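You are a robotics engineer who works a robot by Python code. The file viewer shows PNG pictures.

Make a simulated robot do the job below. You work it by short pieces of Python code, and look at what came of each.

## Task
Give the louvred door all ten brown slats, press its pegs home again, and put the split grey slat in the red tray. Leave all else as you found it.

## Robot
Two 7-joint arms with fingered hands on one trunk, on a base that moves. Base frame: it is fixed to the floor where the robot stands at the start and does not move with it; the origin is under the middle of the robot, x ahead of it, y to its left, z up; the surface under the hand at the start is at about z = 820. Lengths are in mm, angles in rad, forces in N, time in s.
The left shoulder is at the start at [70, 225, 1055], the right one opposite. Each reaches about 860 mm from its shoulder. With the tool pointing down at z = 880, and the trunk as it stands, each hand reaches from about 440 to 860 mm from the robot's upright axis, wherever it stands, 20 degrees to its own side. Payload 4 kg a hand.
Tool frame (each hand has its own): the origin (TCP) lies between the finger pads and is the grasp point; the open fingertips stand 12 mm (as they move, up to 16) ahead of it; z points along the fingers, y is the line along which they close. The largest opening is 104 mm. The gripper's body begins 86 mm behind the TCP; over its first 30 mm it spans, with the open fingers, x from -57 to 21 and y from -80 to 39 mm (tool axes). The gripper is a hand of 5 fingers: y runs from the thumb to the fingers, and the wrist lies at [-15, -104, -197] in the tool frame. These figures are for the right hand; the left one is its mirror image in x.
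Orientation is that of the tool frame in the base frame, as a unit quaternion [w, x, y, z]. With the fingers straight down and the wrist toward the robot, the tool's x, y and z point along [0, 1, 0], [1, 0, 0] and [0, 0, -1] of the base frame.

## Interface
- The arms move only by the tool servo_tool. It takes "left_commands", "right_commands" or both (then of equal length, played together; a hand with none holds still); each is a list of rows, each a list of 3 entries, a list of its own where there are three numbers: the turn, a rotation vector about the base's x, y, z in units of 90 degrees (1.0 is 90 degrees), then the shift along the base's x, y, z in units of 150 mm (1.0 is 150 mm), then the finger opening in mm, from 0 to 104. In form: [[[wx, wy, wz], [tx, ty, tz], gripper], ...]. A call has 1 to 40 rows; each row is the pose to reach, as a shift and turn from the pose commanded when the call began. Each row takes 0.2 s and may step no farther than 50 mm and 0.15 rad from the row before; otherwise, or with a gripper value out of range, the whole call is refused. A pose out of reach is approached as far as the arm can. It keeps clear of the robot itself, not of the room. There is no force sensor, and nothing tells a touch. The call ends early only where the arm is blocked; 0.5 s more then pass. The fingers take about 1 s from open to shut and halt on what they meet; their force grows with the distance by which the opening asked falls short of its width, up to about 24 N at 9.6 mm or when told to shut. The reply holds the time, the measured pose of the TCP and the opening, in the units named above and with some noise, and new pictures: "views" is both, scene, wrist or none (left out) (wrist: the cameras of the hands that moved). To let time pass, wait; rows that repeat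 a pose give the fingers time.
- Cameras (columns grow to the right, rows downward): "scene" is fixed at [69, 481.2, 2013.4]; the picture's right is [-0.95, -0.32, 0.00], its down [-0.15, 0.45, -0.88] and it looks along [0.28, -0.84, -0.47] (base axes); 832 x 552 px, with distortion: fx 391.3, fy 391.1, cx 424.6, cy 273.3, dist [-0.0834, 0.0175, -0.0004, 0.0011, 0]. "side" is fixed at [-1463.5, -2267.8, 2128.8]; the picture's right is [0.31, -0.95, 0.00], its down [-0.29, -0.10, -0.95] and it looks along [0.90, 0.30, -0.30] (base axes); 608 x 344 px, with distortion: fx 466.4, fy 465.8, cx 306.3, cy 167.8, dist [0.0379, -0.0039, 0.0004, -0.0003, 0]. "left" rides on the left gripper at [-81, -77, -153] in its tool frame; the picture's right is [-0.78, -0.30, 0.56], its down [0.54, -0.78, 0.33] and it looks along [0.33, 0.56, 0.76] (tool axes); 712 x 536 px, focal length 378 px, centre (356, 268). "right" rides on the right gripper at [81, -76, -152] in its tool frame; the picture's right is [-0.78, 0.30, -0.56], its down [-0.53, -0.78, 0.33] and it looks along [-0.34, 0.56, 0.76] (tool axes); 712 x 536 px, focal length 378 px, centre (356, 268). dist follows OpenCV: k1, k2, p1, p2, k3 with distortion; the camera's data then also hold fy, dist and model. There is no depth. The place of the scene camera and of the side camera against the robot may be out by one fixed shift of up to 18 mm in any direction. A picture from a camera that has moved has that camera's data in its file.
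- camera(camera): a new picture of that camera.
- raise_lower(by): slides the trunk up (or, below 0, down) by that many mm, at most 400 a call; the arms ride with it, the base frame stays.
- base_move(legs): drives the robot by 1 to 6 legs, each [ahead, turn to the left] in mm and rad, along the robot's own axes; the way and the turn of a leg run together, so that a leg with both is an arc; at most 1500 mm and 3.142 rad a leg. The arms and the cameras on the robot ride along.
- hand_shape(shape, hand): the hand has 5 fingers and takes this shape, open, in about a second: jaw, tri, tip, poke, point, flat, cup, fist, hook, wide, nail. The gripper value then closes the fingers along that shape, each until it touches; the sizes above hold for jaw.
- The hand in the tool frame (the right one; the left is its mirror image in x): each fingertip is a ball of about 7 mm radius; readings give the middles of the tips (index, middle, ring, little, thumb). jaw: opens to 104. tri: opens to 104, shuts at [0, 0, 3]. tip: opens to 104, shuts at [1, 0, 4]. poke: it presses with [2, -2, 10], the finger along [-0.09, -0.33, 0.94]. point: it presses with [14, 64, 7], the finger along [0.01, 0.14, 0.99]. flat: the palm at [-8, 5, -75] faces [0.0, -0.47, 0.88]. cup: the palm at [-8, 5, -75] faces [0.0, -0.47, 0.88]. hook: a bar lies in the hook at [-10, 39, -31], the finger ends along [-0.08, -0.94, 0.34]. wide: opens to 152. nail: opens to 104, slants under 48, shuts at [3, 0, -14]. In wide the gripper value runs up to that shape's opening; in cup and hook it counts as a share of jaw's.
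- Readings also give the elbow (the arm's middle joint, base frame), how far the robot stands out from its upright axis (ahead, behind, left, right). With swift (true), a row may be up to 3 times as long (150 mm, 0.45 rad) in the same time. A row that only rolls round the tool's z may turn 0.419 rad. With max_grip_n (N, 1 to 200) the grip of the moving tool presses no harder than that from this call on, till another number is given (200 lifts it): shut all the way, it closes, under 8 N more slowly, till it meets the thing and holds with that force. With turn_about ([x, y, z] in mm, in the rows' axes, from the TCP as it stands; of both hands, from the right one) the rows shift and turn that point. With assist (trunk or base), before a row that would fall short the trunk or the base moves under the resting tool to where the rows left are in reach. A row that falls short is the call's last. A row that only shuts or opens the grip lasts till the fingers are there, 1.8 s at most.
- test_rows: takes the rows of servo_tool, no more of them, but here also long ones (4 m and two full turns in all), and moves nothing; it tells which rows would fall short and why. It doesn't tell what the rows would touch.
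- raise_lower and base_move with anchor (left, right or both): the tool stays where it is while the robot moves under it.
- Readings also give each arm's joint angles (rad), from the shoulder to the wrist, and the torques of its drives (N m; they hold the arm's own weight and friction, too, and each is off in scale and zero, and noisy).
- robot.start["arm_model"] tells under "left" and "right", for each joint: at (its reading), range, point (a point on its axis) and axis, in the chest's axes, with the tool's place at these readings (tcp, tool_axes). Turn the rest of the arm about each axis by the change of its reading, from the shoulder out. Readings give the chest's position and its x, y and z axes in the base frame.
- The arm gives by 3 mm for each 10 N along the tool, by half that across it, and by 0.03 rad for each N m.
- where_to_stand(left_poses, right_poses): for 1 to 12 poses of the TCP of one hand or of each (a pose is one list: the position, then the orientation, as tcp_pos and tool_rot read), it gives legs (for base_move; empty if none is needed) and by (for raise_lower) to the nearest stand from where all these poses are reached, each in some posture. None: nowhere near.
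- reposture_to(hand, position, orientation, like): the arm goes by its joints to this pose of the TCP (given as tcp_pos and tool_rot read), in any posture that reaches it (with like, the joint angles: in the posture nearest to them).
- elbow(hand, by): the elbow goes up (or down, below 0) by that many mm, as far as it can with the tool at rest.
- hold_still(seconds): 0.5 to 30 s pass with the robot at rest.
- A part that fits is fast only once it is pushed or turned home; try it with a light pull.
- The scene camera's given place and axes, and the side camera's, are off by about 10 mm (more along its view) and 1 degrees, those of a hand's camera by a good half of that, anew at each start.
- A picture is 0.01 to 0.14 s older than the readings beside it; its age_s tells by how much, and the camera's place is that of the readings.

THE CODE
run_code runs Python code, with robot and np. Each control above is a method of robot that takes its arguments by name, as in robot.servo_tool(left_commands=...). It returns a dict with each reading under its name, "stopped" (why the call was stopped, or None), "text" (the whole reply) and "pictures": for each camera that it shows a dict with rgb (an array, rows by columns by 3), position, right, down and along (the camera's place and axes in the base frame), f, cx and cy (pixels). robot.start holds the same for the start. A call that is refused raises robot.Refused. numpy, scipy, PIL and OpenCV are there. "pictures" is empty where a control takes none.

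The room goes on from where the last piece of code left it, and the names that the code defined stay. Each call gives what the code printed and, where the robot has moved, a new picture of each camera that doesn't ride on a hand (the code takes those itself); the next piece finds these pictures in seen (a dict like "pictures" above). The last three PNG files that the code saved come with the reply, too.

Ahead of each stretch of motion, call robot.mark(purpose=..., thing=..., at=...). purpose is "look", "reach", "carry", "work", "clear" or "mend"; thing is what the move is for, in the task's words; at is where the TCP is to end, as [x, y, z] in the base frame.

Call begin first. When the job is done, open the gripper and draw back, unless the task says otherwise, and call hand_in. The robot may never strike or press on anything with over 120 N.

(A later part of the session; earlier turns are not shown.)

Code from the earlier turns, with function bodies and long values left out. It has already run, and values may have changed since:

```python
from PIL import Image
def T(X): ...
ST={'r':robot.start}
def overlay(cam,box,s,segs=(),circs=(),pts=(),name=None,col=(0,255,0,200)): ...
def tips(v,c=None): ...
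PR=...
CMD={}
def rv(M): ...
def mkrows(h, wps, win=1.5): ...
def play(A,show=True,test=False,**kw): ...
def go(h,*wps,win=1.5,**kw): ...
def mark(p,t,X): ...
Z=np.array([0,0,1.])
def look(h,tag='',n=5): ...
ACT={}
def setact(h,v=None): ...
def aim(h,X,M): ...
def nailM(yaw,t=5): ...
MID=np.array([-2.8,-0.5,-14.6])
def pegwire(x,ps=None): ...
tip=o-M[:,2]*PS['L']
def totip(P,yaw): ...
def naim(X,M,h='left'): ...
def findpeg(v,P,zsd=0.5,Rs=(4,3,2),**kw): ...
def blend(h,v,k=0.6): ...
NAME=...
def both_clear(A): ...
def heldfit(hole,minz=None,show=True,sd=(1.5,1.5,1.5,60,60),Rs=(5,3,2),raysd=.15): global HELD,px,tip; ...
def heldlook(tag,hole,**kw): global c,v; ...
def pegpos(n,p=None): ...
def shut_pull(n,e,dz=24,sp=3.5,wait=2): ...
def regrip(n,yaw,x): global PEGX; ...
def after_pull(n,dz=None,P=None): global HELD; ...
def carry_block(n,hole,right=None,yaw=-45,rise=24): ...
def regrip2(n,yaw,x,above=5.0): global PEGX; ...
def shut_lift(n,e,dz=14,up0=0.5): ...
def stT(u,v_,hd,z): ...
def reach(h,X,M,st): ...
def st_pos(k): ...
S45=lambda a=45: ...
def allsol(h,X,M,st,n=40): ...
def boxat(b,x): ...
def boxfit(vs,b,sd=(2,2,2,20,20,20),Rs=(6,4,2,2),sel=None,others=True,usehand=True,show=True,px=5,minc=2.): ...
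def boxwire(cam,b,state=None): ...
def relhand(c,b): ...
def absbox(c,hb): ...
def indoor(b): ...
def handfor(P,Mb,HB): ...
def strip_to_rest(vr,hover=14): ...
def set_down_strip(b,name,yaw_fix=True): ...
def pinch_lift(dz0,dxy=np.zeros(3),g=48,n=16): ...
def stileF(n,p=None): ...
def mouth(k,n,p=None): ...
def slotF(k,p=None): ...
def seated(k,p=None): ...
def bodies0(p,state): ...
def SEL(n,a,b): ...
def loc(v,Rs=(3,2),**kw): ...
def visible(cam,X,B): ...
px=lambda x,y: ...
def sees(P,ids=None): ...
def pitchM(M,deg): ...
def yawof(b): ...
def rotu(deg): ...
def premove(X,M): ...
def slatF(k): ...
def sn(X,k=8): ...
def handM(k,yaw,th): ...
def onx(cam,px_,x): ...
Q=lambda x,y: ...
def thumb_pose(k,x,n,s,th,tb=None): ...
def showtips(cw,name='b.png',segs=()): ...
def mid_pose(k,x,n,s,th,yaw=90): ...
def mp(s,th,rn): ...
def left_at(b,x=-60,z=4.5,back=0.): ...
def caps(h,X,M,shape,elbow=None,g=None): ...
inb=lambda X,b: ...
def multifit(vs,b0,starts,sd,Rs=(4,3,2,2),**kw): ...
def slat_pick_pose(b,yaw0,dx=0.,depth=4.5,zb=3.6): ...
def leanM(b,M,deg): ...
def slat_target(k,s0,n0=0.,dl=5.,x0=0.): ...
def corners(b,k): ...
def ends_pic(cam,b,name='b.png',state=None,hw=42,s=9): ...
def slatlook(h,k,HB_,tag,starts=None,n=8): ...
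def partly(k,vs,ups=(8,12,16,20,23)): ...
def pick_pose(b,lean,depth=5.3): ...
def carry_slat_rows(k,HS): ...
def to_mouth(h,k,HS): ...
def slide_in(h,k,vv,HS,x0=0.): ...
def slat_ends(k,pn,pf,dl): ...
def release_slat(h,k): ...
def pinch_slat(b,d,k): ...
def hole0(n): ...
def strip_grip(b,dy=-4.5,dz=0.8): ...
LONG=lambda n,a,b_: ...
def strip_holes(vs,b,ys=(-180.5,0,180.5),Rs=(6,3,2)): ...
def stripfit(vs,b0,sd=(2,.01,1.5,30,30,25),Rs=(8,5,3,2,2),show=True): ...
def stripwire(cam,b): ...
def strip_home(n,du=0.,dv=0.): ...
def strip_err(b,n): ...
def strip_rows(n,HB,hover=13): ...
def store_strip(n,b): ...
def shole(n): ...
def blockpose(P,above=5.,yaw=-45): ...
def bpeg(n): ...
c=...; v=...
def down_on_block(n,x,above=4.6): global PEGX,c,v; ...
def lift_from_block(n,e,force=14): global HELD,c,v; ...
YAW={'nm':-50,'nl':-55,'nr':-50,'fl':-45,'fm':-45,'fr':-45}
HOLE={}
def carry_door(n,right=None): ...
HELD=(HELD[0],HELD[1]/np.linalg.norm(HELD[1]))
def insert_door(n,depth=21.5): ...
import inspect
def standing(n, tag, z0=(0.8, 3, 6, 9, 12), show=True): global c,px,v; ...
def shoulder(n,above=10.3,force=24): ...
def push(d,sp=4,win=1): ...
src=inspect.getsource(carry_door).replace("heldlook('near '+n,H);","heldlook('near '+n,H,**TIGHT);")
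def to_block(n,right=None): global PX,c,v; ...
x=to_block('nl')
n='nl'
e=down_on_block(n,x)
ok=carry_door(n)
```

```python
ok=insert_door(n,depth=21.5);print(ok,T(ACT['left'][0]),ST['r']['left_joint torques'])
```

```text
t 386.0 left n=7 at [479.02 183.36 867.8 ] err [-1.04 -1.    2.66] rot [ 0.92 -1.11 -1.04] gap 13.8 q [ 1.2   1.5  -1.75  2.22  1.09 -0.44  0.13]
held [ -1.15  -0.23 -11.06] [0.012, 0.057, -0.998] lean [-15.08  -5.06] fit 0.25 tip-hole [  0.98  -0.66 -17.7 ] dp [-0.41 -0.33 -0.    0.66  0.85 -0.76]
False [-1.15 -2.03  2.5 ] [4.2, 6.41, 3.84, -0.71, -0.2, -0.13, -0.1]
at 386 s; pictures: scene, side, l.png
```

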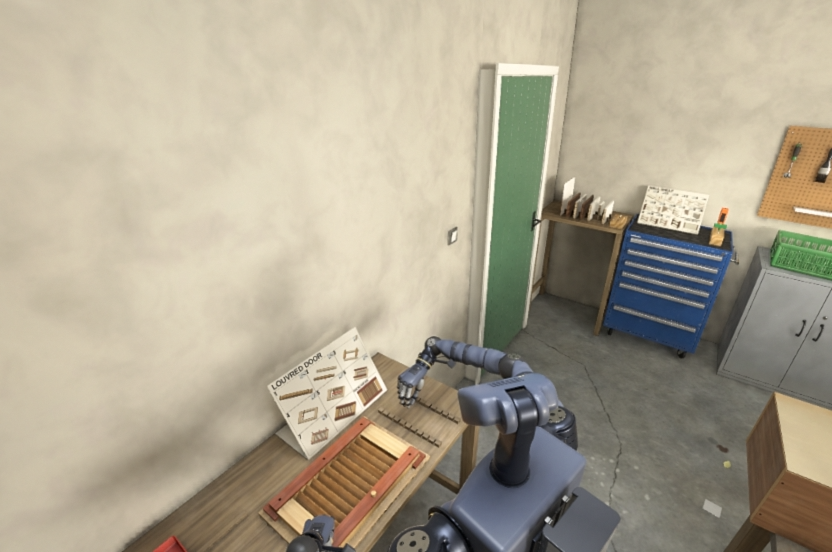

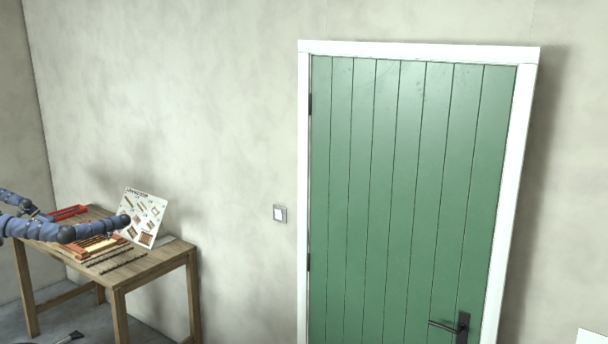

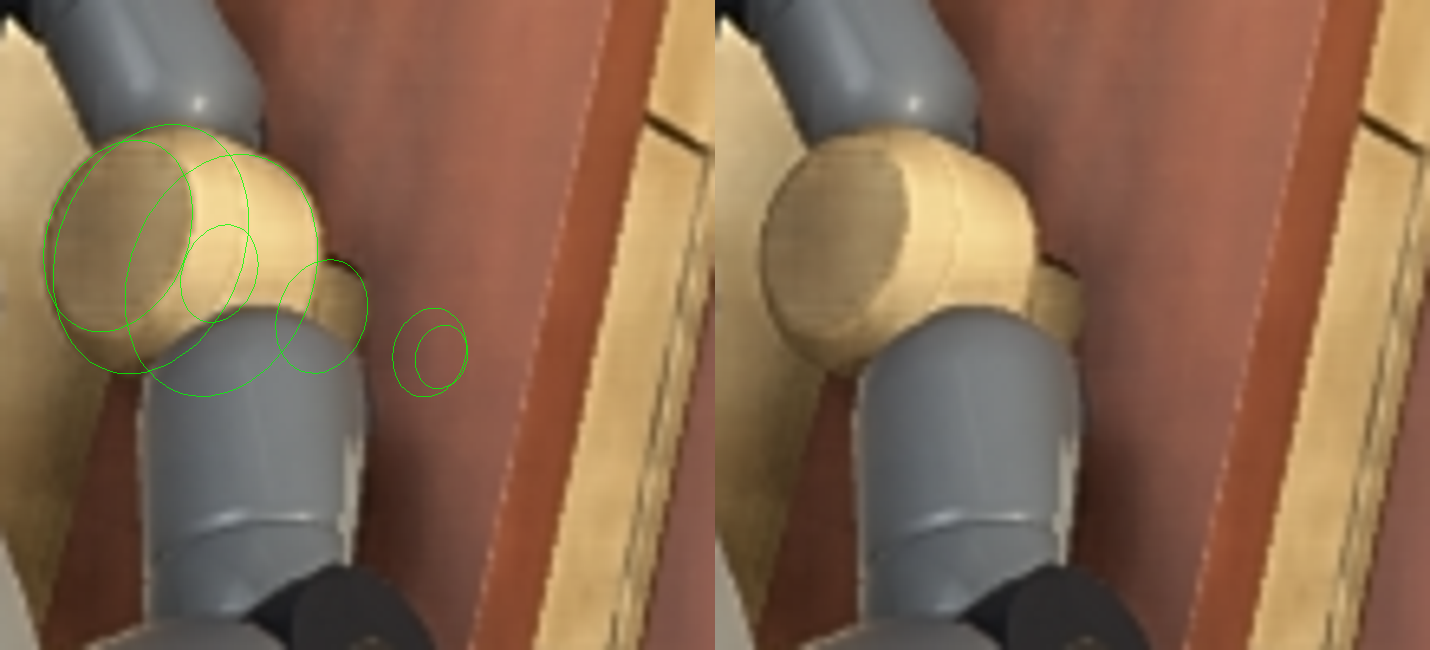

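```python
def to_shoulder(n,above=10.5):
    global ACT
    mark('work',NAME[n],shole(n))
    blend('left',v,0.5);b=ACT['left'][0].copy();b[2]=-0.8;ACT['left']=(b,ACT['left'][1])
    P=np.r_[HOLE[n][:2],px[2]+0.3];M=nailM(YAW[n],4.5);X,Mc=aim('left',P+Z*above-M@MID,M);X0=CMD['left'][0]
    A=np.vstack([np.r_[0,0,0,0,0,2.5,21],np.r_[0,0,0,0,0,3,21],np.r_[rv(Mc@CMD['left'][1].T)*.6,(X-X0)*.6+Z*1.2,21],np.r_[rv(Mc@CMD['left'][1].T),X-X0,20]])
    play({'left':A});h=standing(n,'shoulder '+n,z0=(6,9,12,14));return h
def shut_shoulder(n,above=10.5,force=24):
    e=c['M'].T@(px[:3]+Z*above-c['X'])-MID;d=c['M']@np.array([e[0],0.6*(e[1]+0.5),e[2]]);print('off',T(d))
    if np.linalg.norm(d)>1.0: play({'left':np.array([np.r_[0,0,0,d*0.8,17]])},show=False)
    r=play({'left':np.zeros((1,7))},max_grip_n=force);print(r['left_fingertips'][0],r['left_fingertips'][4])
h0=to_shoulder(n)
```

```text
t 387.3 left n=4 at [480.68 184.08 875.5 ] err [ 0.02 -0.68 -0.23] rot [ 3.36 -3.57 -0.65] gap 19.9 q [ 1.21  1.52 -1.74  2.22  1.15 -0.45  0.08]
underside-hole [-0.14  0.47 13.07] lean [-15.83   2.49] fit 0.16 [(21, np.float64(7.0)), (85, np.float64(12.9)), (85, np.float64(13.0)), (86, np.float64(13.1))] | underside-pinch (tool) [-0.32 -0.41  9.49] | hand err [-0.94 -0.83 -0.92]
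at 387 s; pictures: scene, side, l.png
```

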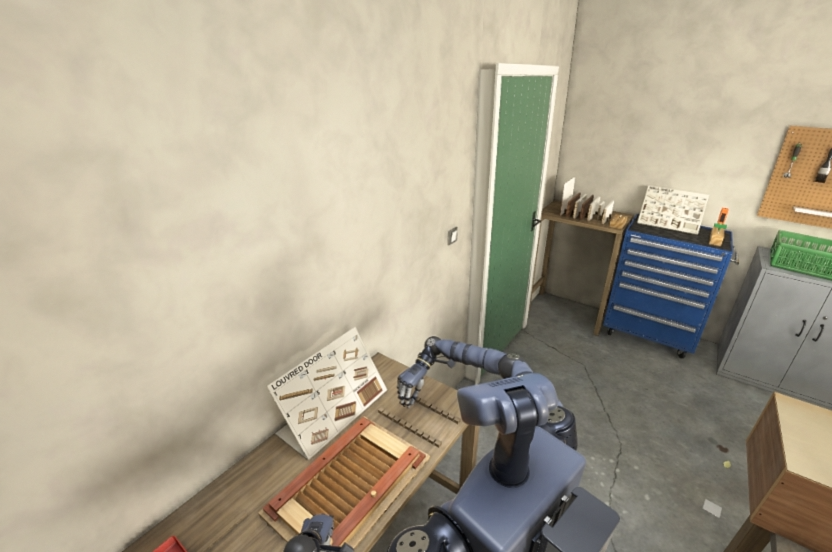

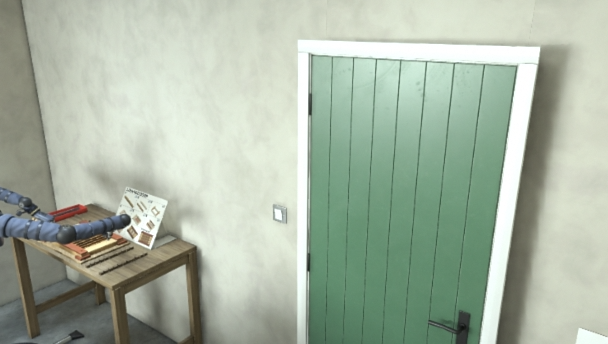

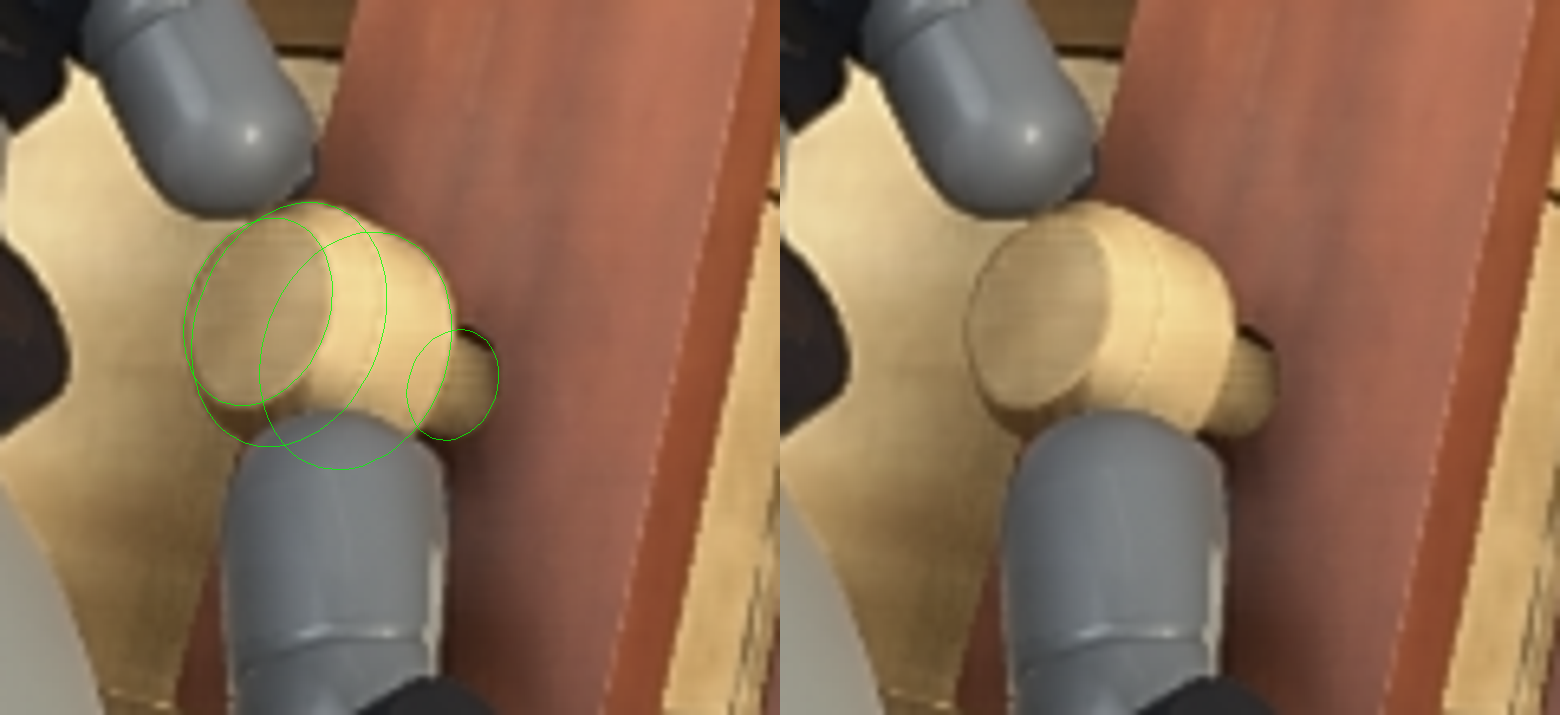

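```python
shut_shoulder(n,above=11)
h0=standing(n,'shut '+n,z0=(9,12),show=False)
push(h0+13,sp=4)
h1=standing(n,'pressed '+n,z0=(0.5,2,4,7,10))
```

```text
off [ 0.02 -0.54  1.52]
t 389.0 left n=1 at [480.54 184.56 877.8 ] err [-0.14  0.23  0.85] rot [ 3.36 -3.57 -0.65] gap 11.7 q [ 1.21  1.52 -1.73  2.23  1.16 -0.46  0.08]
[-2.3, 12.7, -12.8] [-1.9, -16.1, -15.1]
underside-hole [ 0.44  0.28 11.58] lean [ 5.36 22.09] fit 0.18 [(71, np.float64(11.6)), (70, np.float64(11.7))] | underside-pinch (tool) [ 0.09 -1.2  14.15] | hand err [-0.47 -1.18  1.09]
t 391.1 left n=8 at [479.73 184.11 864.2 ] err [-0.95 -0.22 11.84] rot [ -5.66 -12.41  -0.56] gap 14.8 q [ 1.18  1.5  -1.74  2.2   1.11 -0.41  0.11]
[-2.9, 13.8, -14.7] [-2.2, -14.2, -17.6] tq [-0.32, 1.99, -0.6, -1.37, -0.19, -0.93, -0.1]
underside-hole [-0.1   0.1   1.18] lean [-1.6   6.17] fit 0.12 [(76, np.float64(1.1)), (76, np.float64(1.1)), (76, np.float64(1.2)), (18, np.float64(6.3)), (15, np.float64(8.7))] | underside-pinch (tool) [ 0.07 -0.59 10.18] | hand err [-1.13 -1.13 11.28]
at 391 s; pictures: scene, side, l.png
```

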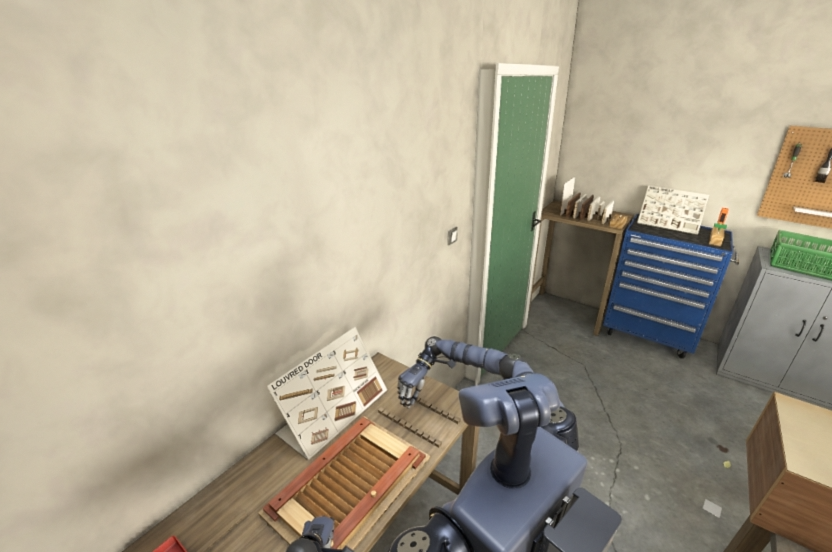

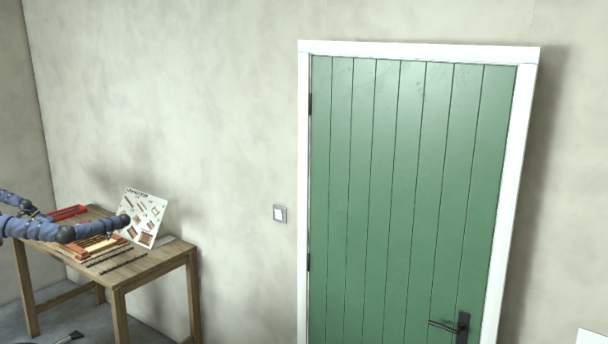

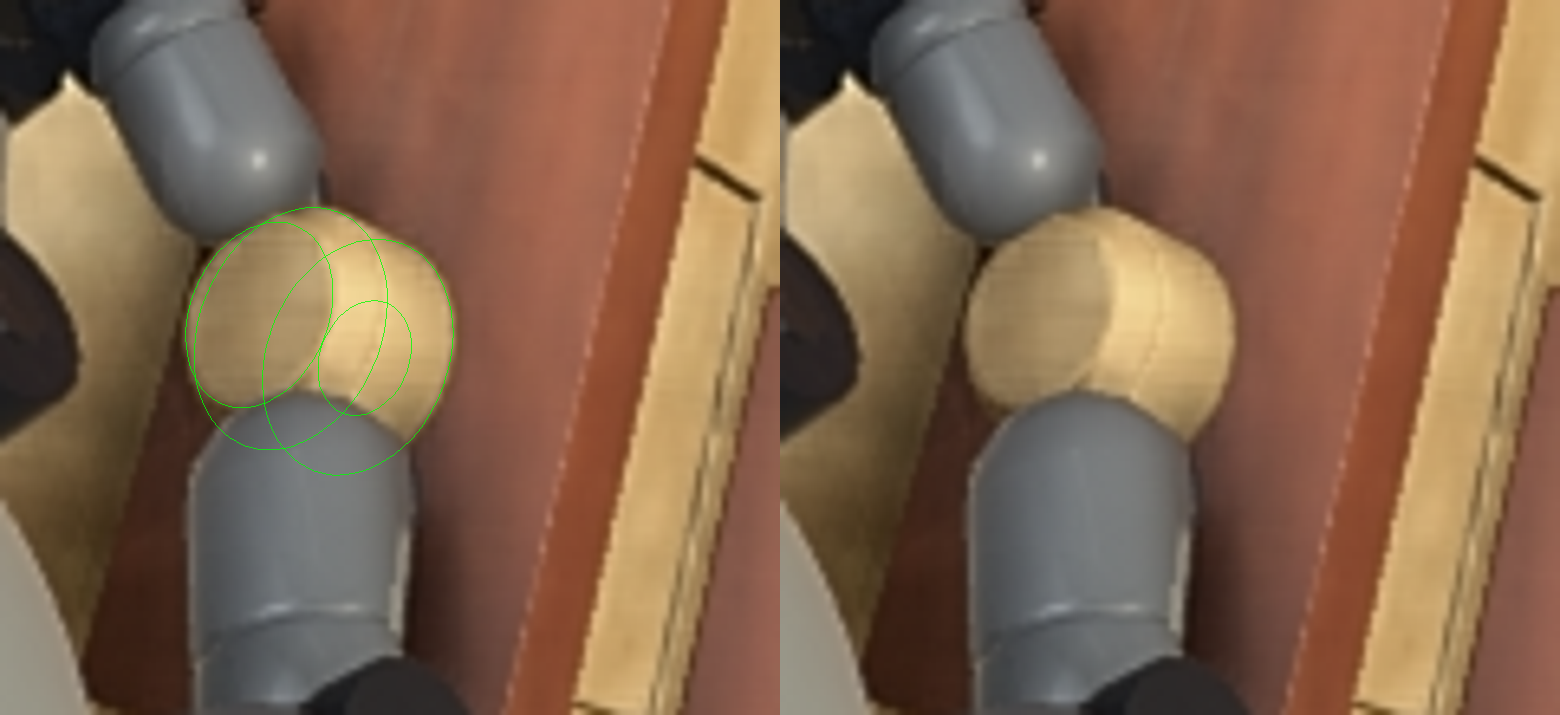

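```python
def tug(n,extra=3.8):
    d=ACT['left'][0][2]+extra+0.3
    r=go('left',(CMD['left'][0]+Z*d,None,0,5),win=1);print(r['left_fingertips'][0],r['left_fingertips'][4],r['left_joint torques'])
    return standing(n,'tug '+n,z0=(0.5,2,4))
h=tug(n)
if h<1.6:
    import shutil;shutil.copy('l.png','tug.png');Image.open('l.png').save('tug.png')
    n='fl';x=to_block(n)
```

```text
t 392.8 left n=5 at [480.26 183.74 867.3 ] err [-0.42 -0.59 -0.44] rot [3.37 0.97 1.18] gap 10.4 q [ 1.18  1.5  -1.73  2.21  1.12 -0.43  0.11]
[-3.3, 12.9, -13.2] [-2.7, -15.3, -14.8] [6.04, 6.01, 5.79, 2.91, 0.23, 0.51, 0.02]
underside-hole [0.05 0.27 0.82] lean [2.33 7.22] fit 0.16 [(66, np.float64(0.8)), (66, np.float64(0.9)), (65, np.float64(0.9))] | underside-pinch (tool) [ 0.46 -1.19 13.29] | hand err [-1.14 -1.45 -1.35]
clear 413.5
15 rows: every row is in reach
left fingertips at the last pose, as now bent (base frame): [[689.0, 323.0, 880.0], [687.0, 350.0, 912.0], [699.0, 361.0, 920.0], [708.0, 367.0, 927.0], [671.0, 356.0, 878.0]]
t 398.3 left n=15 at [552.35 523.26 864.4 ] err [-1.81 -0.74 -1.23] rot [3.99 0.57 3.71] gap 24.6 q [ 1.34  1.63 -1.89  1.2   2.66 -0.86 -1.56]

203 left over block fl (349, 0.09) [ 0.73 -0.37  0.16  0.15 -0.25 -1.08]
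peg at [-0.06 -0.33  0.63] lean [0.91 7.12] fit 0.20
at 398 s; pictures: scene, side, tug.png, l.png
```

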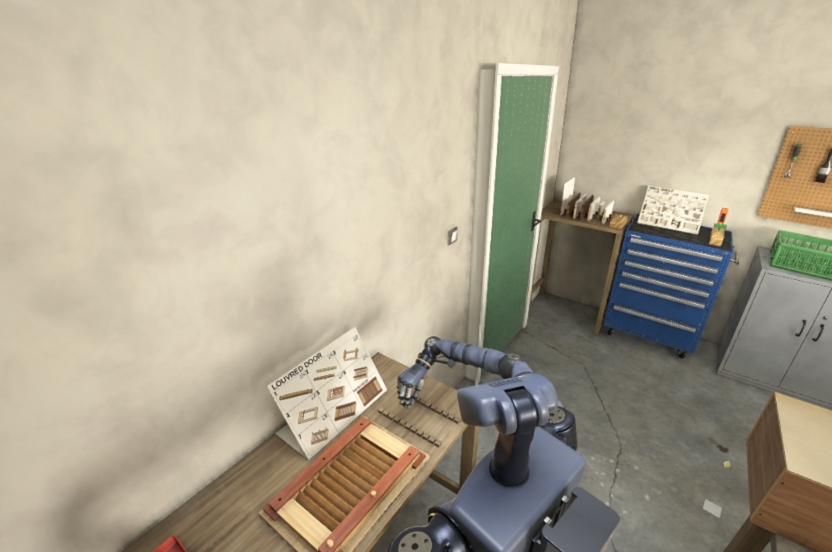

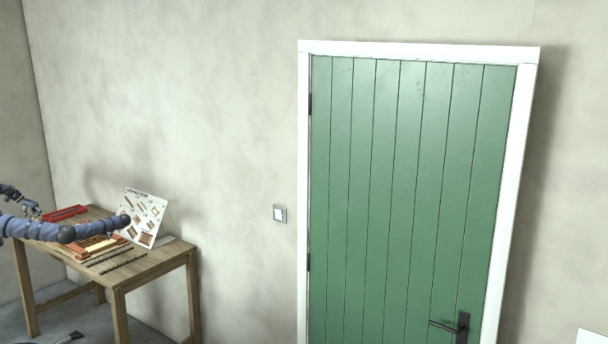

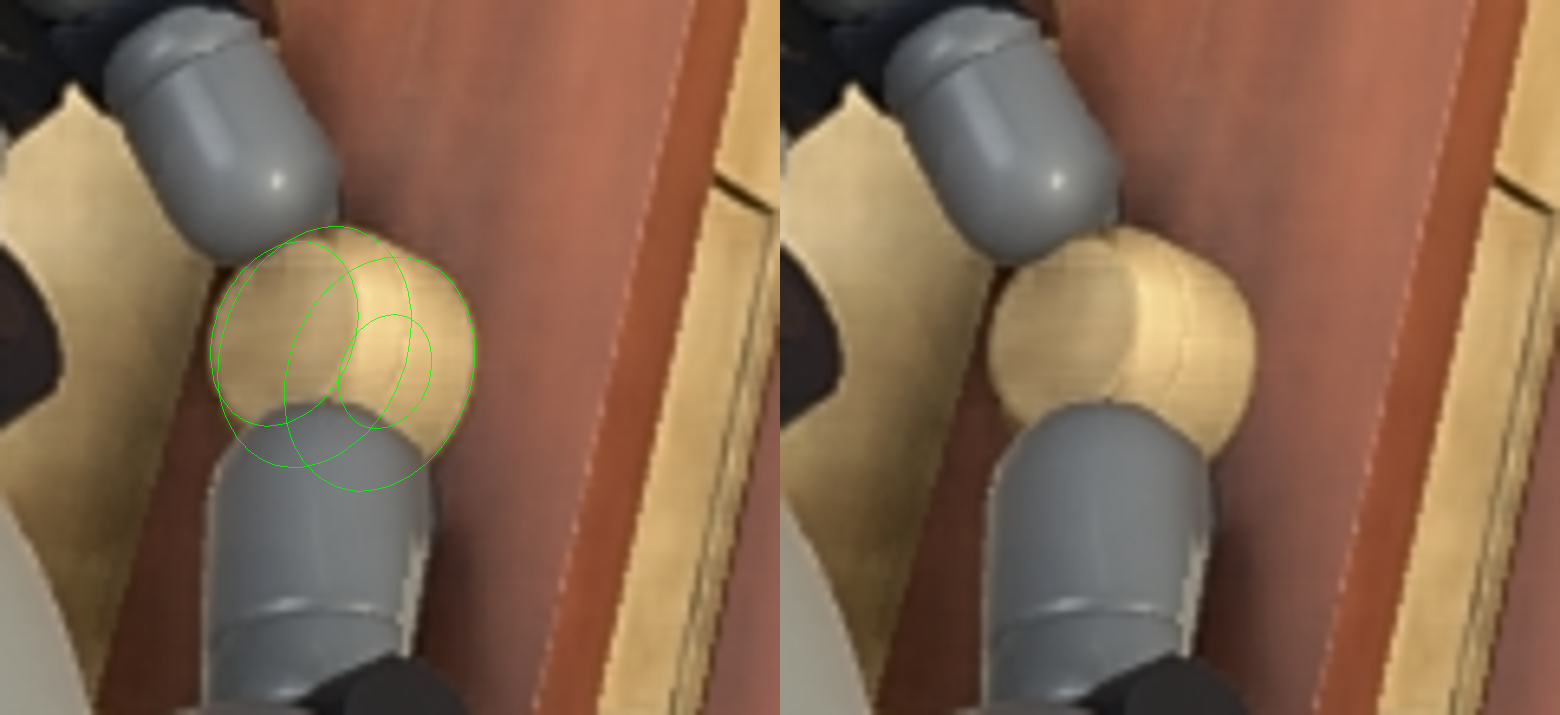

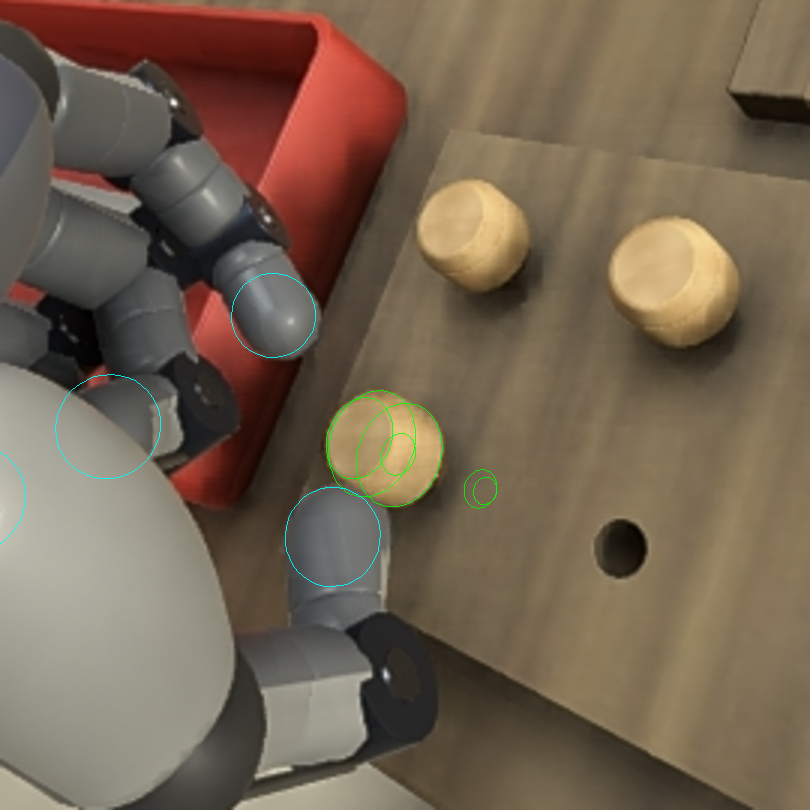

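```python
e=down_on_block(n,x)
ok=np.abs(e[:2]).max()<2.5 and abs(e[2])<3.5 and lift_from_block(n,e);print(ok)
if ok: ok=carry_door(n);print(ok)
```

```text
t 399.8 left n=5 at [554.1  523.69 843.1 ] err [-0.3   0.13 -0.42] rot [6.43 0.95 5.45] gap 22.0 q [ 1.3   1.59 -1.93  1.17  2.75 -0.83 -1.64]
peg at [ 0.18  0.24 -0.4 ] lean [0.53 4.79] fit 0.16
head off the pinch [-0.19 -0.43  0.69]
shift [-0.08 -0.14 -0.25]
t 402.7 left n=3 at [554.09 524.41 852.7 ] err [-0.24  1.   -0.57] rot [6.43 0.95 5.45] gap 12.4 q [ 1.31  1.61 -1.91  1.18  2.71 -0.84 -1.61]
[-3.4, 13.0, -14.3] [-2.4, -14.5, -15.8]
risen [-0.85  0.33 11.05] [  4.14 -16.48] fit 0.17 (array([ -3.1 ,  -0.75, -10.51]), array([-0.01,  0.07, -1.  ])) [78, 78, 79, 12]
True
clear 441.4
19 rows: every row is in reach
left fingertips at the last pose, as now bent (base frame): [[728.0, -40.0, 875.0], [730.0, -18.0, 918.0], [743.0, -8.0, 924.0], [753.0, -1.0, 928.0], [716.0, -16.0, 875.0]]
t 406.7 left n=18 at [700.5  185.41 894.4 ] err [-1.49  0.58 -1.88] rot [ 0.52 -1.59  1.26] gap 12.3 q [ 1.5   1.06 -1.84  1.48  1.78 -0.54 -0.29]
held [ -3.08  -0.83 -10.51] [-0.011, 0.076, -0.997] lean [3.02 6.36] fit 0.14 tip-hole [-1.4   1.04  8.63] dp [-0.09 -0.43  0.35  1.61 -0.66  0.96]
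hole off the model [-0.1  -0.23  0.  ] r 4.34 fit 0.13
t 407.6 left n=3 at [702.08 182.96 890.2 ] err [-0.76 -0.96  0.84] rot [-0.01  3.9   0.07] gap 11.6 q [ 1.49  1.05 -1.84  1.46  1.78 -0.53 -0.29]
held [ -3.51  -0.67 -10.36] [-0.017, 0.089, -0.996] lean [16.54  5.69] fit 0.41 tip-hole [ 0.03 -1.18  3.43] dp [-0.79 -0.74 -0.78  1.4  -1.11  1.39]
True
at 408 s; pictures: scene, side, l.png
```

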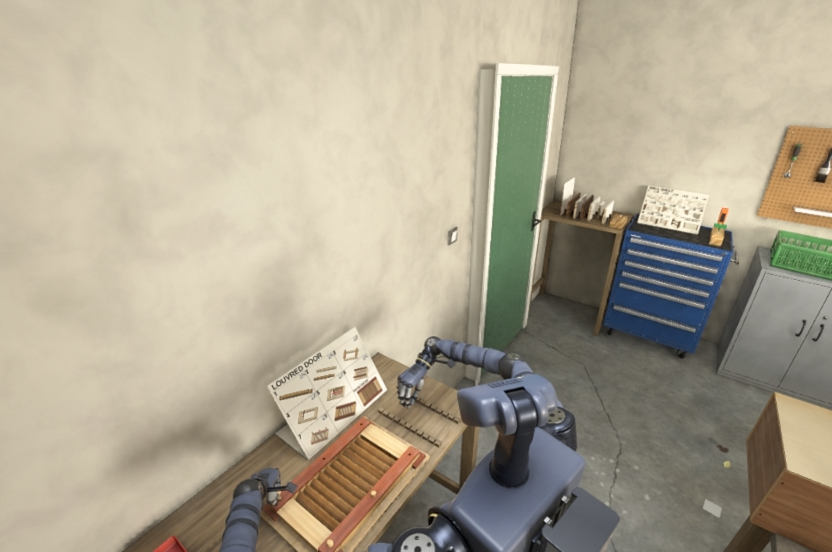

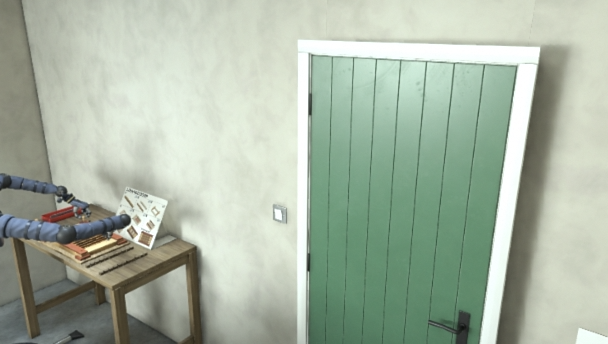

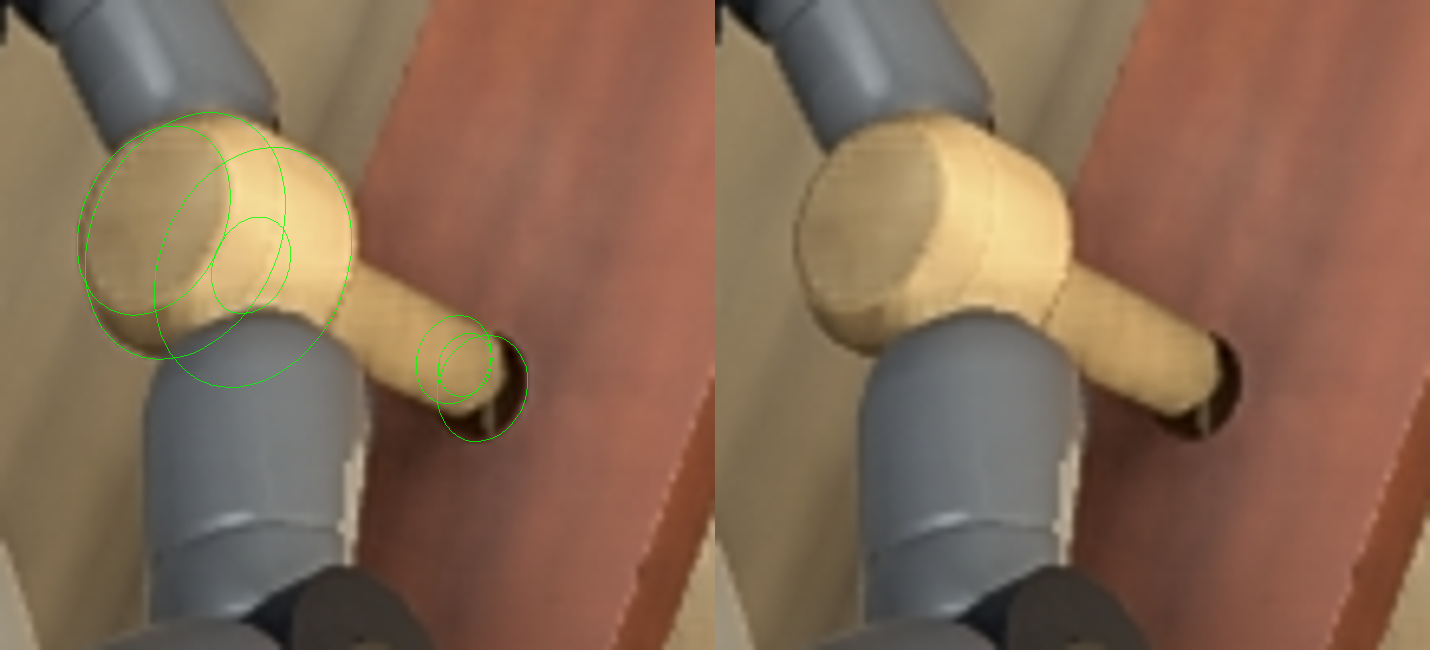

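```python
H=HOLE[n];HELD0=HELD
v=look('left','near again '+n);c=loc(v);setact('left',v)
for sd in [(1,1,1,40,40),(1,1,1,40,40)]:
    heldfit(H,sd=sd,Rs=(2.5,2,1.5))
print(ST['r']['left_fingertips'])
```

```text
208 left near again fl (1034, 0.23) [-0.79 -0.74 -0.77  1.44 -1.11  1.41]
held [ -3.66  -0.8  -10.22] [0.0, 0.128, -0.992] lean [43.22 39.85] fit 0.13 tip-hole [-1.36 -0.74  3.34] dp [-0.79 -0.74 -0.77  1.44 -1.11  1.41]
held [ -3.66  -0.8  -10.22] [0.0, 0.128, -0.992] lean [43.44 40.22] fit 0.13 tip-hole [-1.38 -0.74  3.34] dp [-0.79 -0.74 -0.77  1.44 -1.11  1.41]
[[-3.2, 12.9, -12.7], [9.2, -2.0, -59.2], [23.7, -3.6, -65.8], [36.3, -6.4, -69.7], [-2.8, -14.2, -15.9]]
at 408 s; pictures: l.png
```

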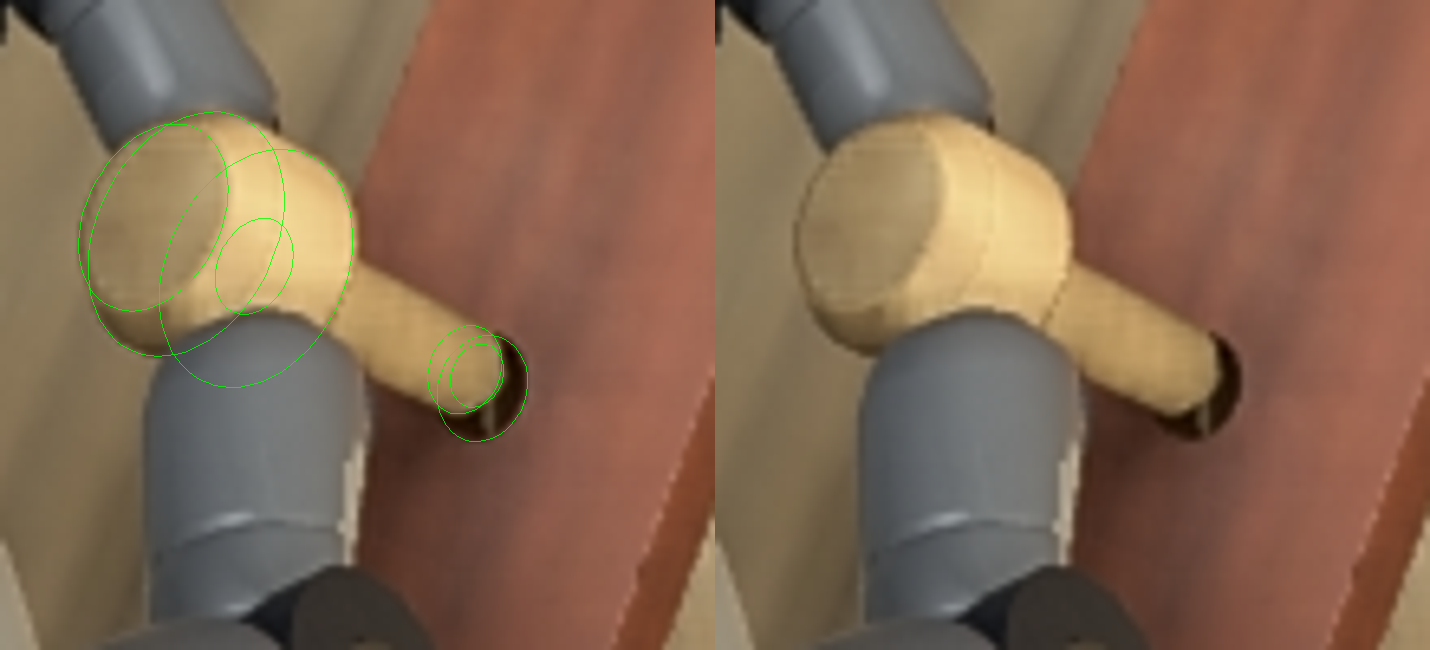

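```python
def realign(n,z=1.8,k=0.8):
    H=HOLE[n];blend('left',v,k);Xc,Mc=totip(H+Z*z,YAW[n]);go('left',(Xc,Mc,0,3),win=1)
    heldlook('near '+n,H,sd=(.5,.5,.5,20,20),Rs=(2,1.5,1.5))
realign(n)
```

```text
t 408.6 left n=2 at [701.87 184.36 888.7 ] err [-1.29 -0.78  0.77] rot [ 2.6  -2.25 -0.17] gap 11.6 q [ 1.46  1.08 -1.83  1.49  1.77 -0.45 -0.31]
held [ -3.69  -0.79 -10.22] [0.002, 0.125, -0.992] lean [-3.51 -5.31] fit 0.13 tip-hole [-0.43  0.92  0.81] dp [-0.44  0.32 -1.06  1.2  -0.71  1.39]
at 409 s; pictures: scene, side, l.png
```

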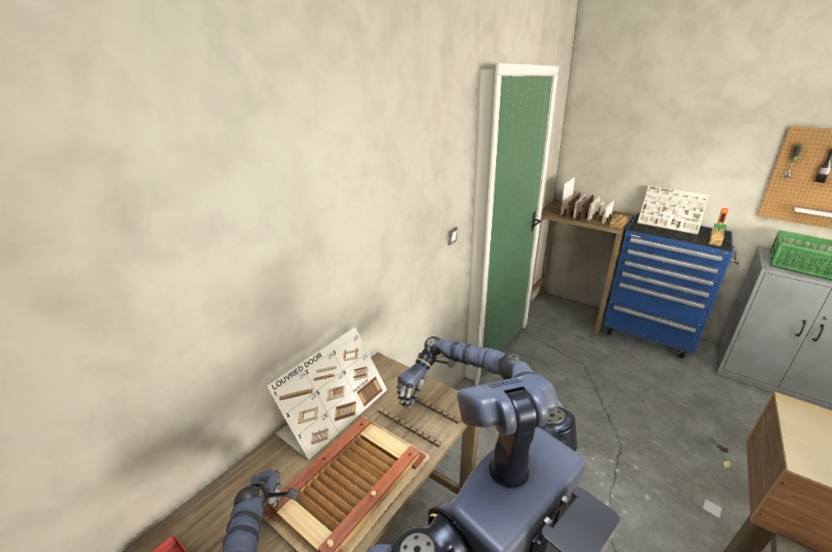

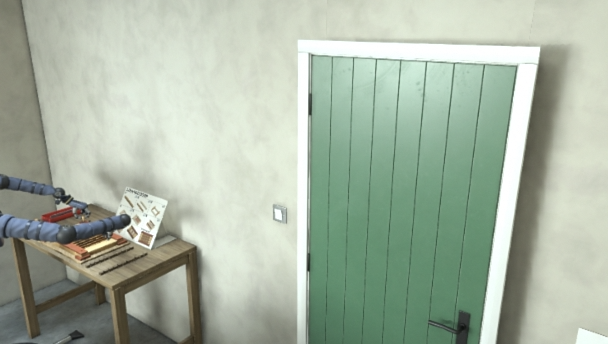

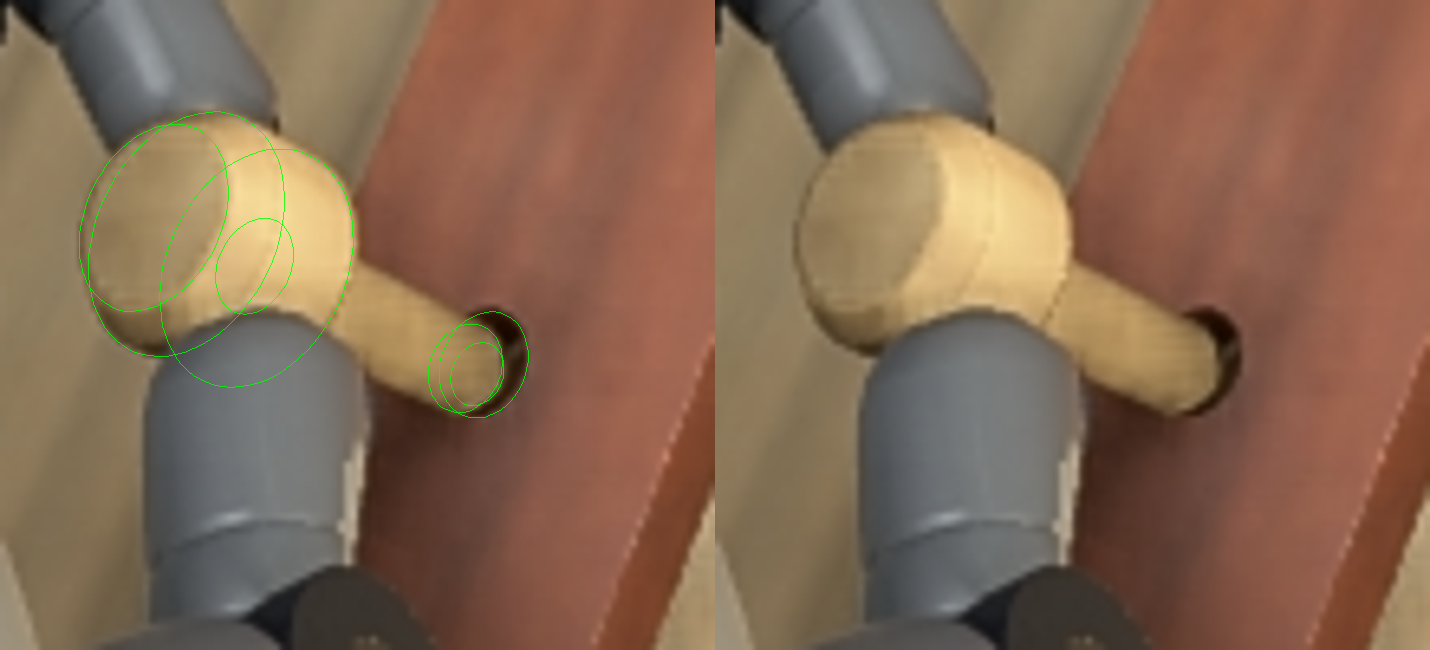

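```python
insert_door(n,depth=21.5);print(T(ACT['left'][0]),ST['r']['left_joint torques'])
if (tip-HOLE[n])[2]<-15.5:
    Image.open('l.png').save('in.png');h0=to_shoulder(n,above=10.8)
```

```text
t 410.2 left n=7 at [702.96 183.86 869.6 ] err [-0.74 -0.32  4.01] rot [-1.75 -0.25  4.15] gap 12.1 q [ 1.41  1.06 -1.81  1.46  1.79 -0.42 -0.35]
held [ -3.51  -0.34 -10.62] [-0.0, 0.134, -0.991] lean [5.54 4.23] fit 0.23 tip-hole [  0.08  -0.56 -17.48] dp [-0.86 -0.3  -0.72  1.39 -1.25  0.4 ]
[-1.62 -1.44  2.78] [8.87, 1.46, 4.9, -2.15, -0.15, 0.06, -0.08]
t 411.5 left n=4 at [701.23 184.06 875.1 ] err [-1.21 -0.36 -1.15] rot [ 1.91 -4.34  1.59] gap 19.5 q [ 1.45  1.05 -1.83  1.46  1.74 -0.49 -0.28]
underside-hole [ 0.13 -0.55 11.62] lean [12.62 16.86] fit 0.15 [(19, np.float64(6.5)), (77, np.float64(11.5)), (76, np.float64(11.6)), (78, np.float64(11.6))] | underside-pinch (tool) [-0.28 -0.87 11.56] | hand err [-0.8  -1.78 -0.8 ]
at 411 s; pictures: scene, side, in.png, l.png
```

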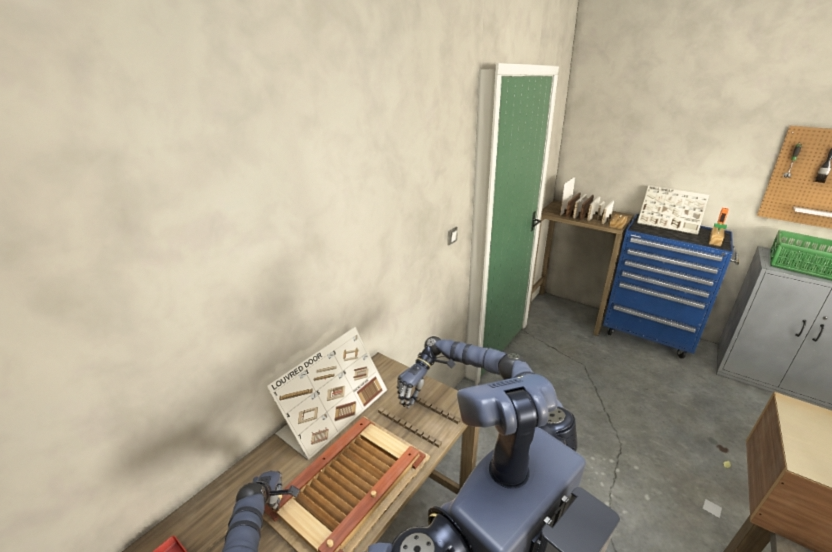

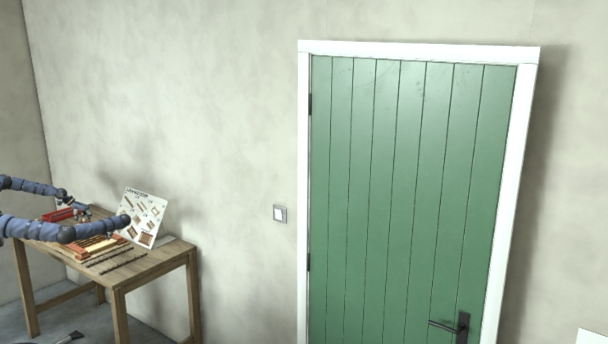

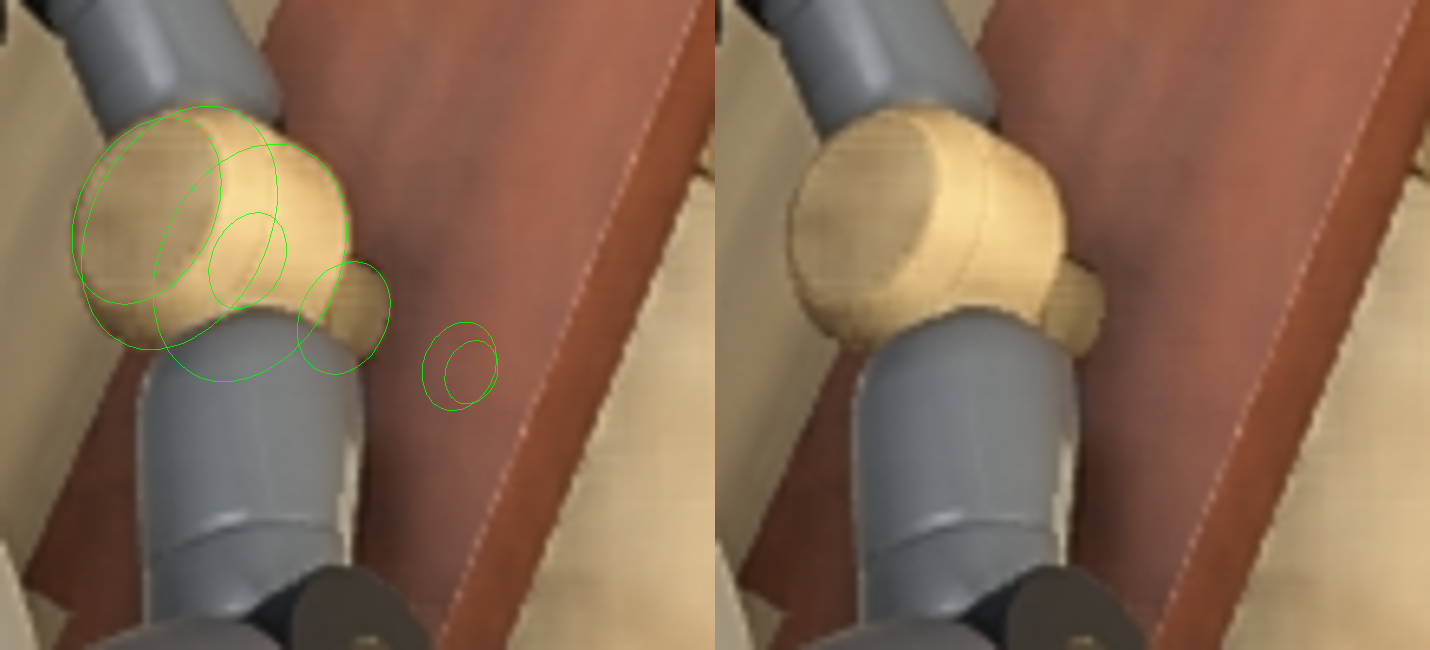

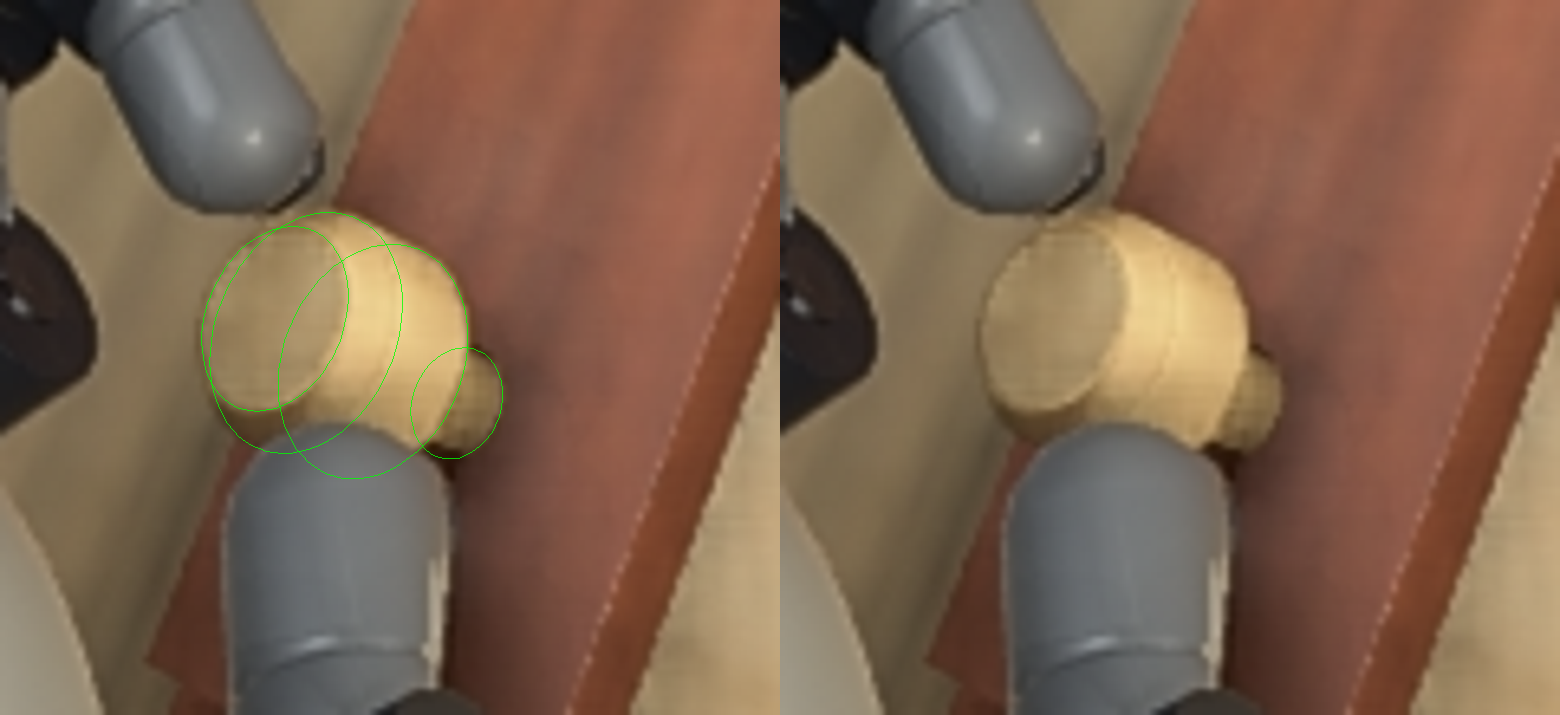

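```python
shut_shoulder(n,above=10.0)
h0=standing(n,'shut '+n,z0=(9,12),show=False)
push(h0+13.5,sp=4)
h1=standing(n,'pressed '+n,z0=(0.5,2,4,7,10))
```

```text
off [ 0.1  -0.41 -1.56]
t 413.3 left n=1 at [702.59 184.06 874.1 ] err [ 0.08 -0.03 -0.9 ] rot [ 3.62 -3.32  1.61] gap 12.2 q [ 1.45  1.05 -1.83  1.46  1.74 -0.49 -0.28]
[-3.4, 12.6, -14.0] [-3.0, -14.8, -14.7]
underside-hole [ 0.19 -0.43 11.19] lean [13.32 16.2 ] fit 0.25 [(73, np.float64(11.2)), (73, np.float64(11.3))] | underside-pinch (tool) [-0.72 -0.39 10.67] | hand err [-0.81 -0.72 -0.89]
t 415.3 left n=8 at [701.81 184.55 862.1 ] err [-0.7   0.47 11.79] rot [ -0.95 -15.29   4.24] gap 13.3 q [ 1.4   1.03 -1.82  1.43  1.76 -0.45 -0.32]
[-3.8, 13.3, -13.8] [-1.5, -15.5, -14.8] tq [5.98, -0.33, 1.96, -0.74, -0.38, -0.43, -0.03]
underside-hole [-0.18 -0.14  0.93] lean [1.36 3.3 ] fit 0.12 [(85, np.float64(0.9)), (85, np.float64(0.9)), (85, np.float64(0.9)), (11, np.float64(6.9)), (20, np.float64(8.2))] | underside-pinch (tool) [-0.91 -0.66  8.15] | hand err [-0.63 -0.63 11.08]
at 415 s; pictures: scene, side, l.png
```

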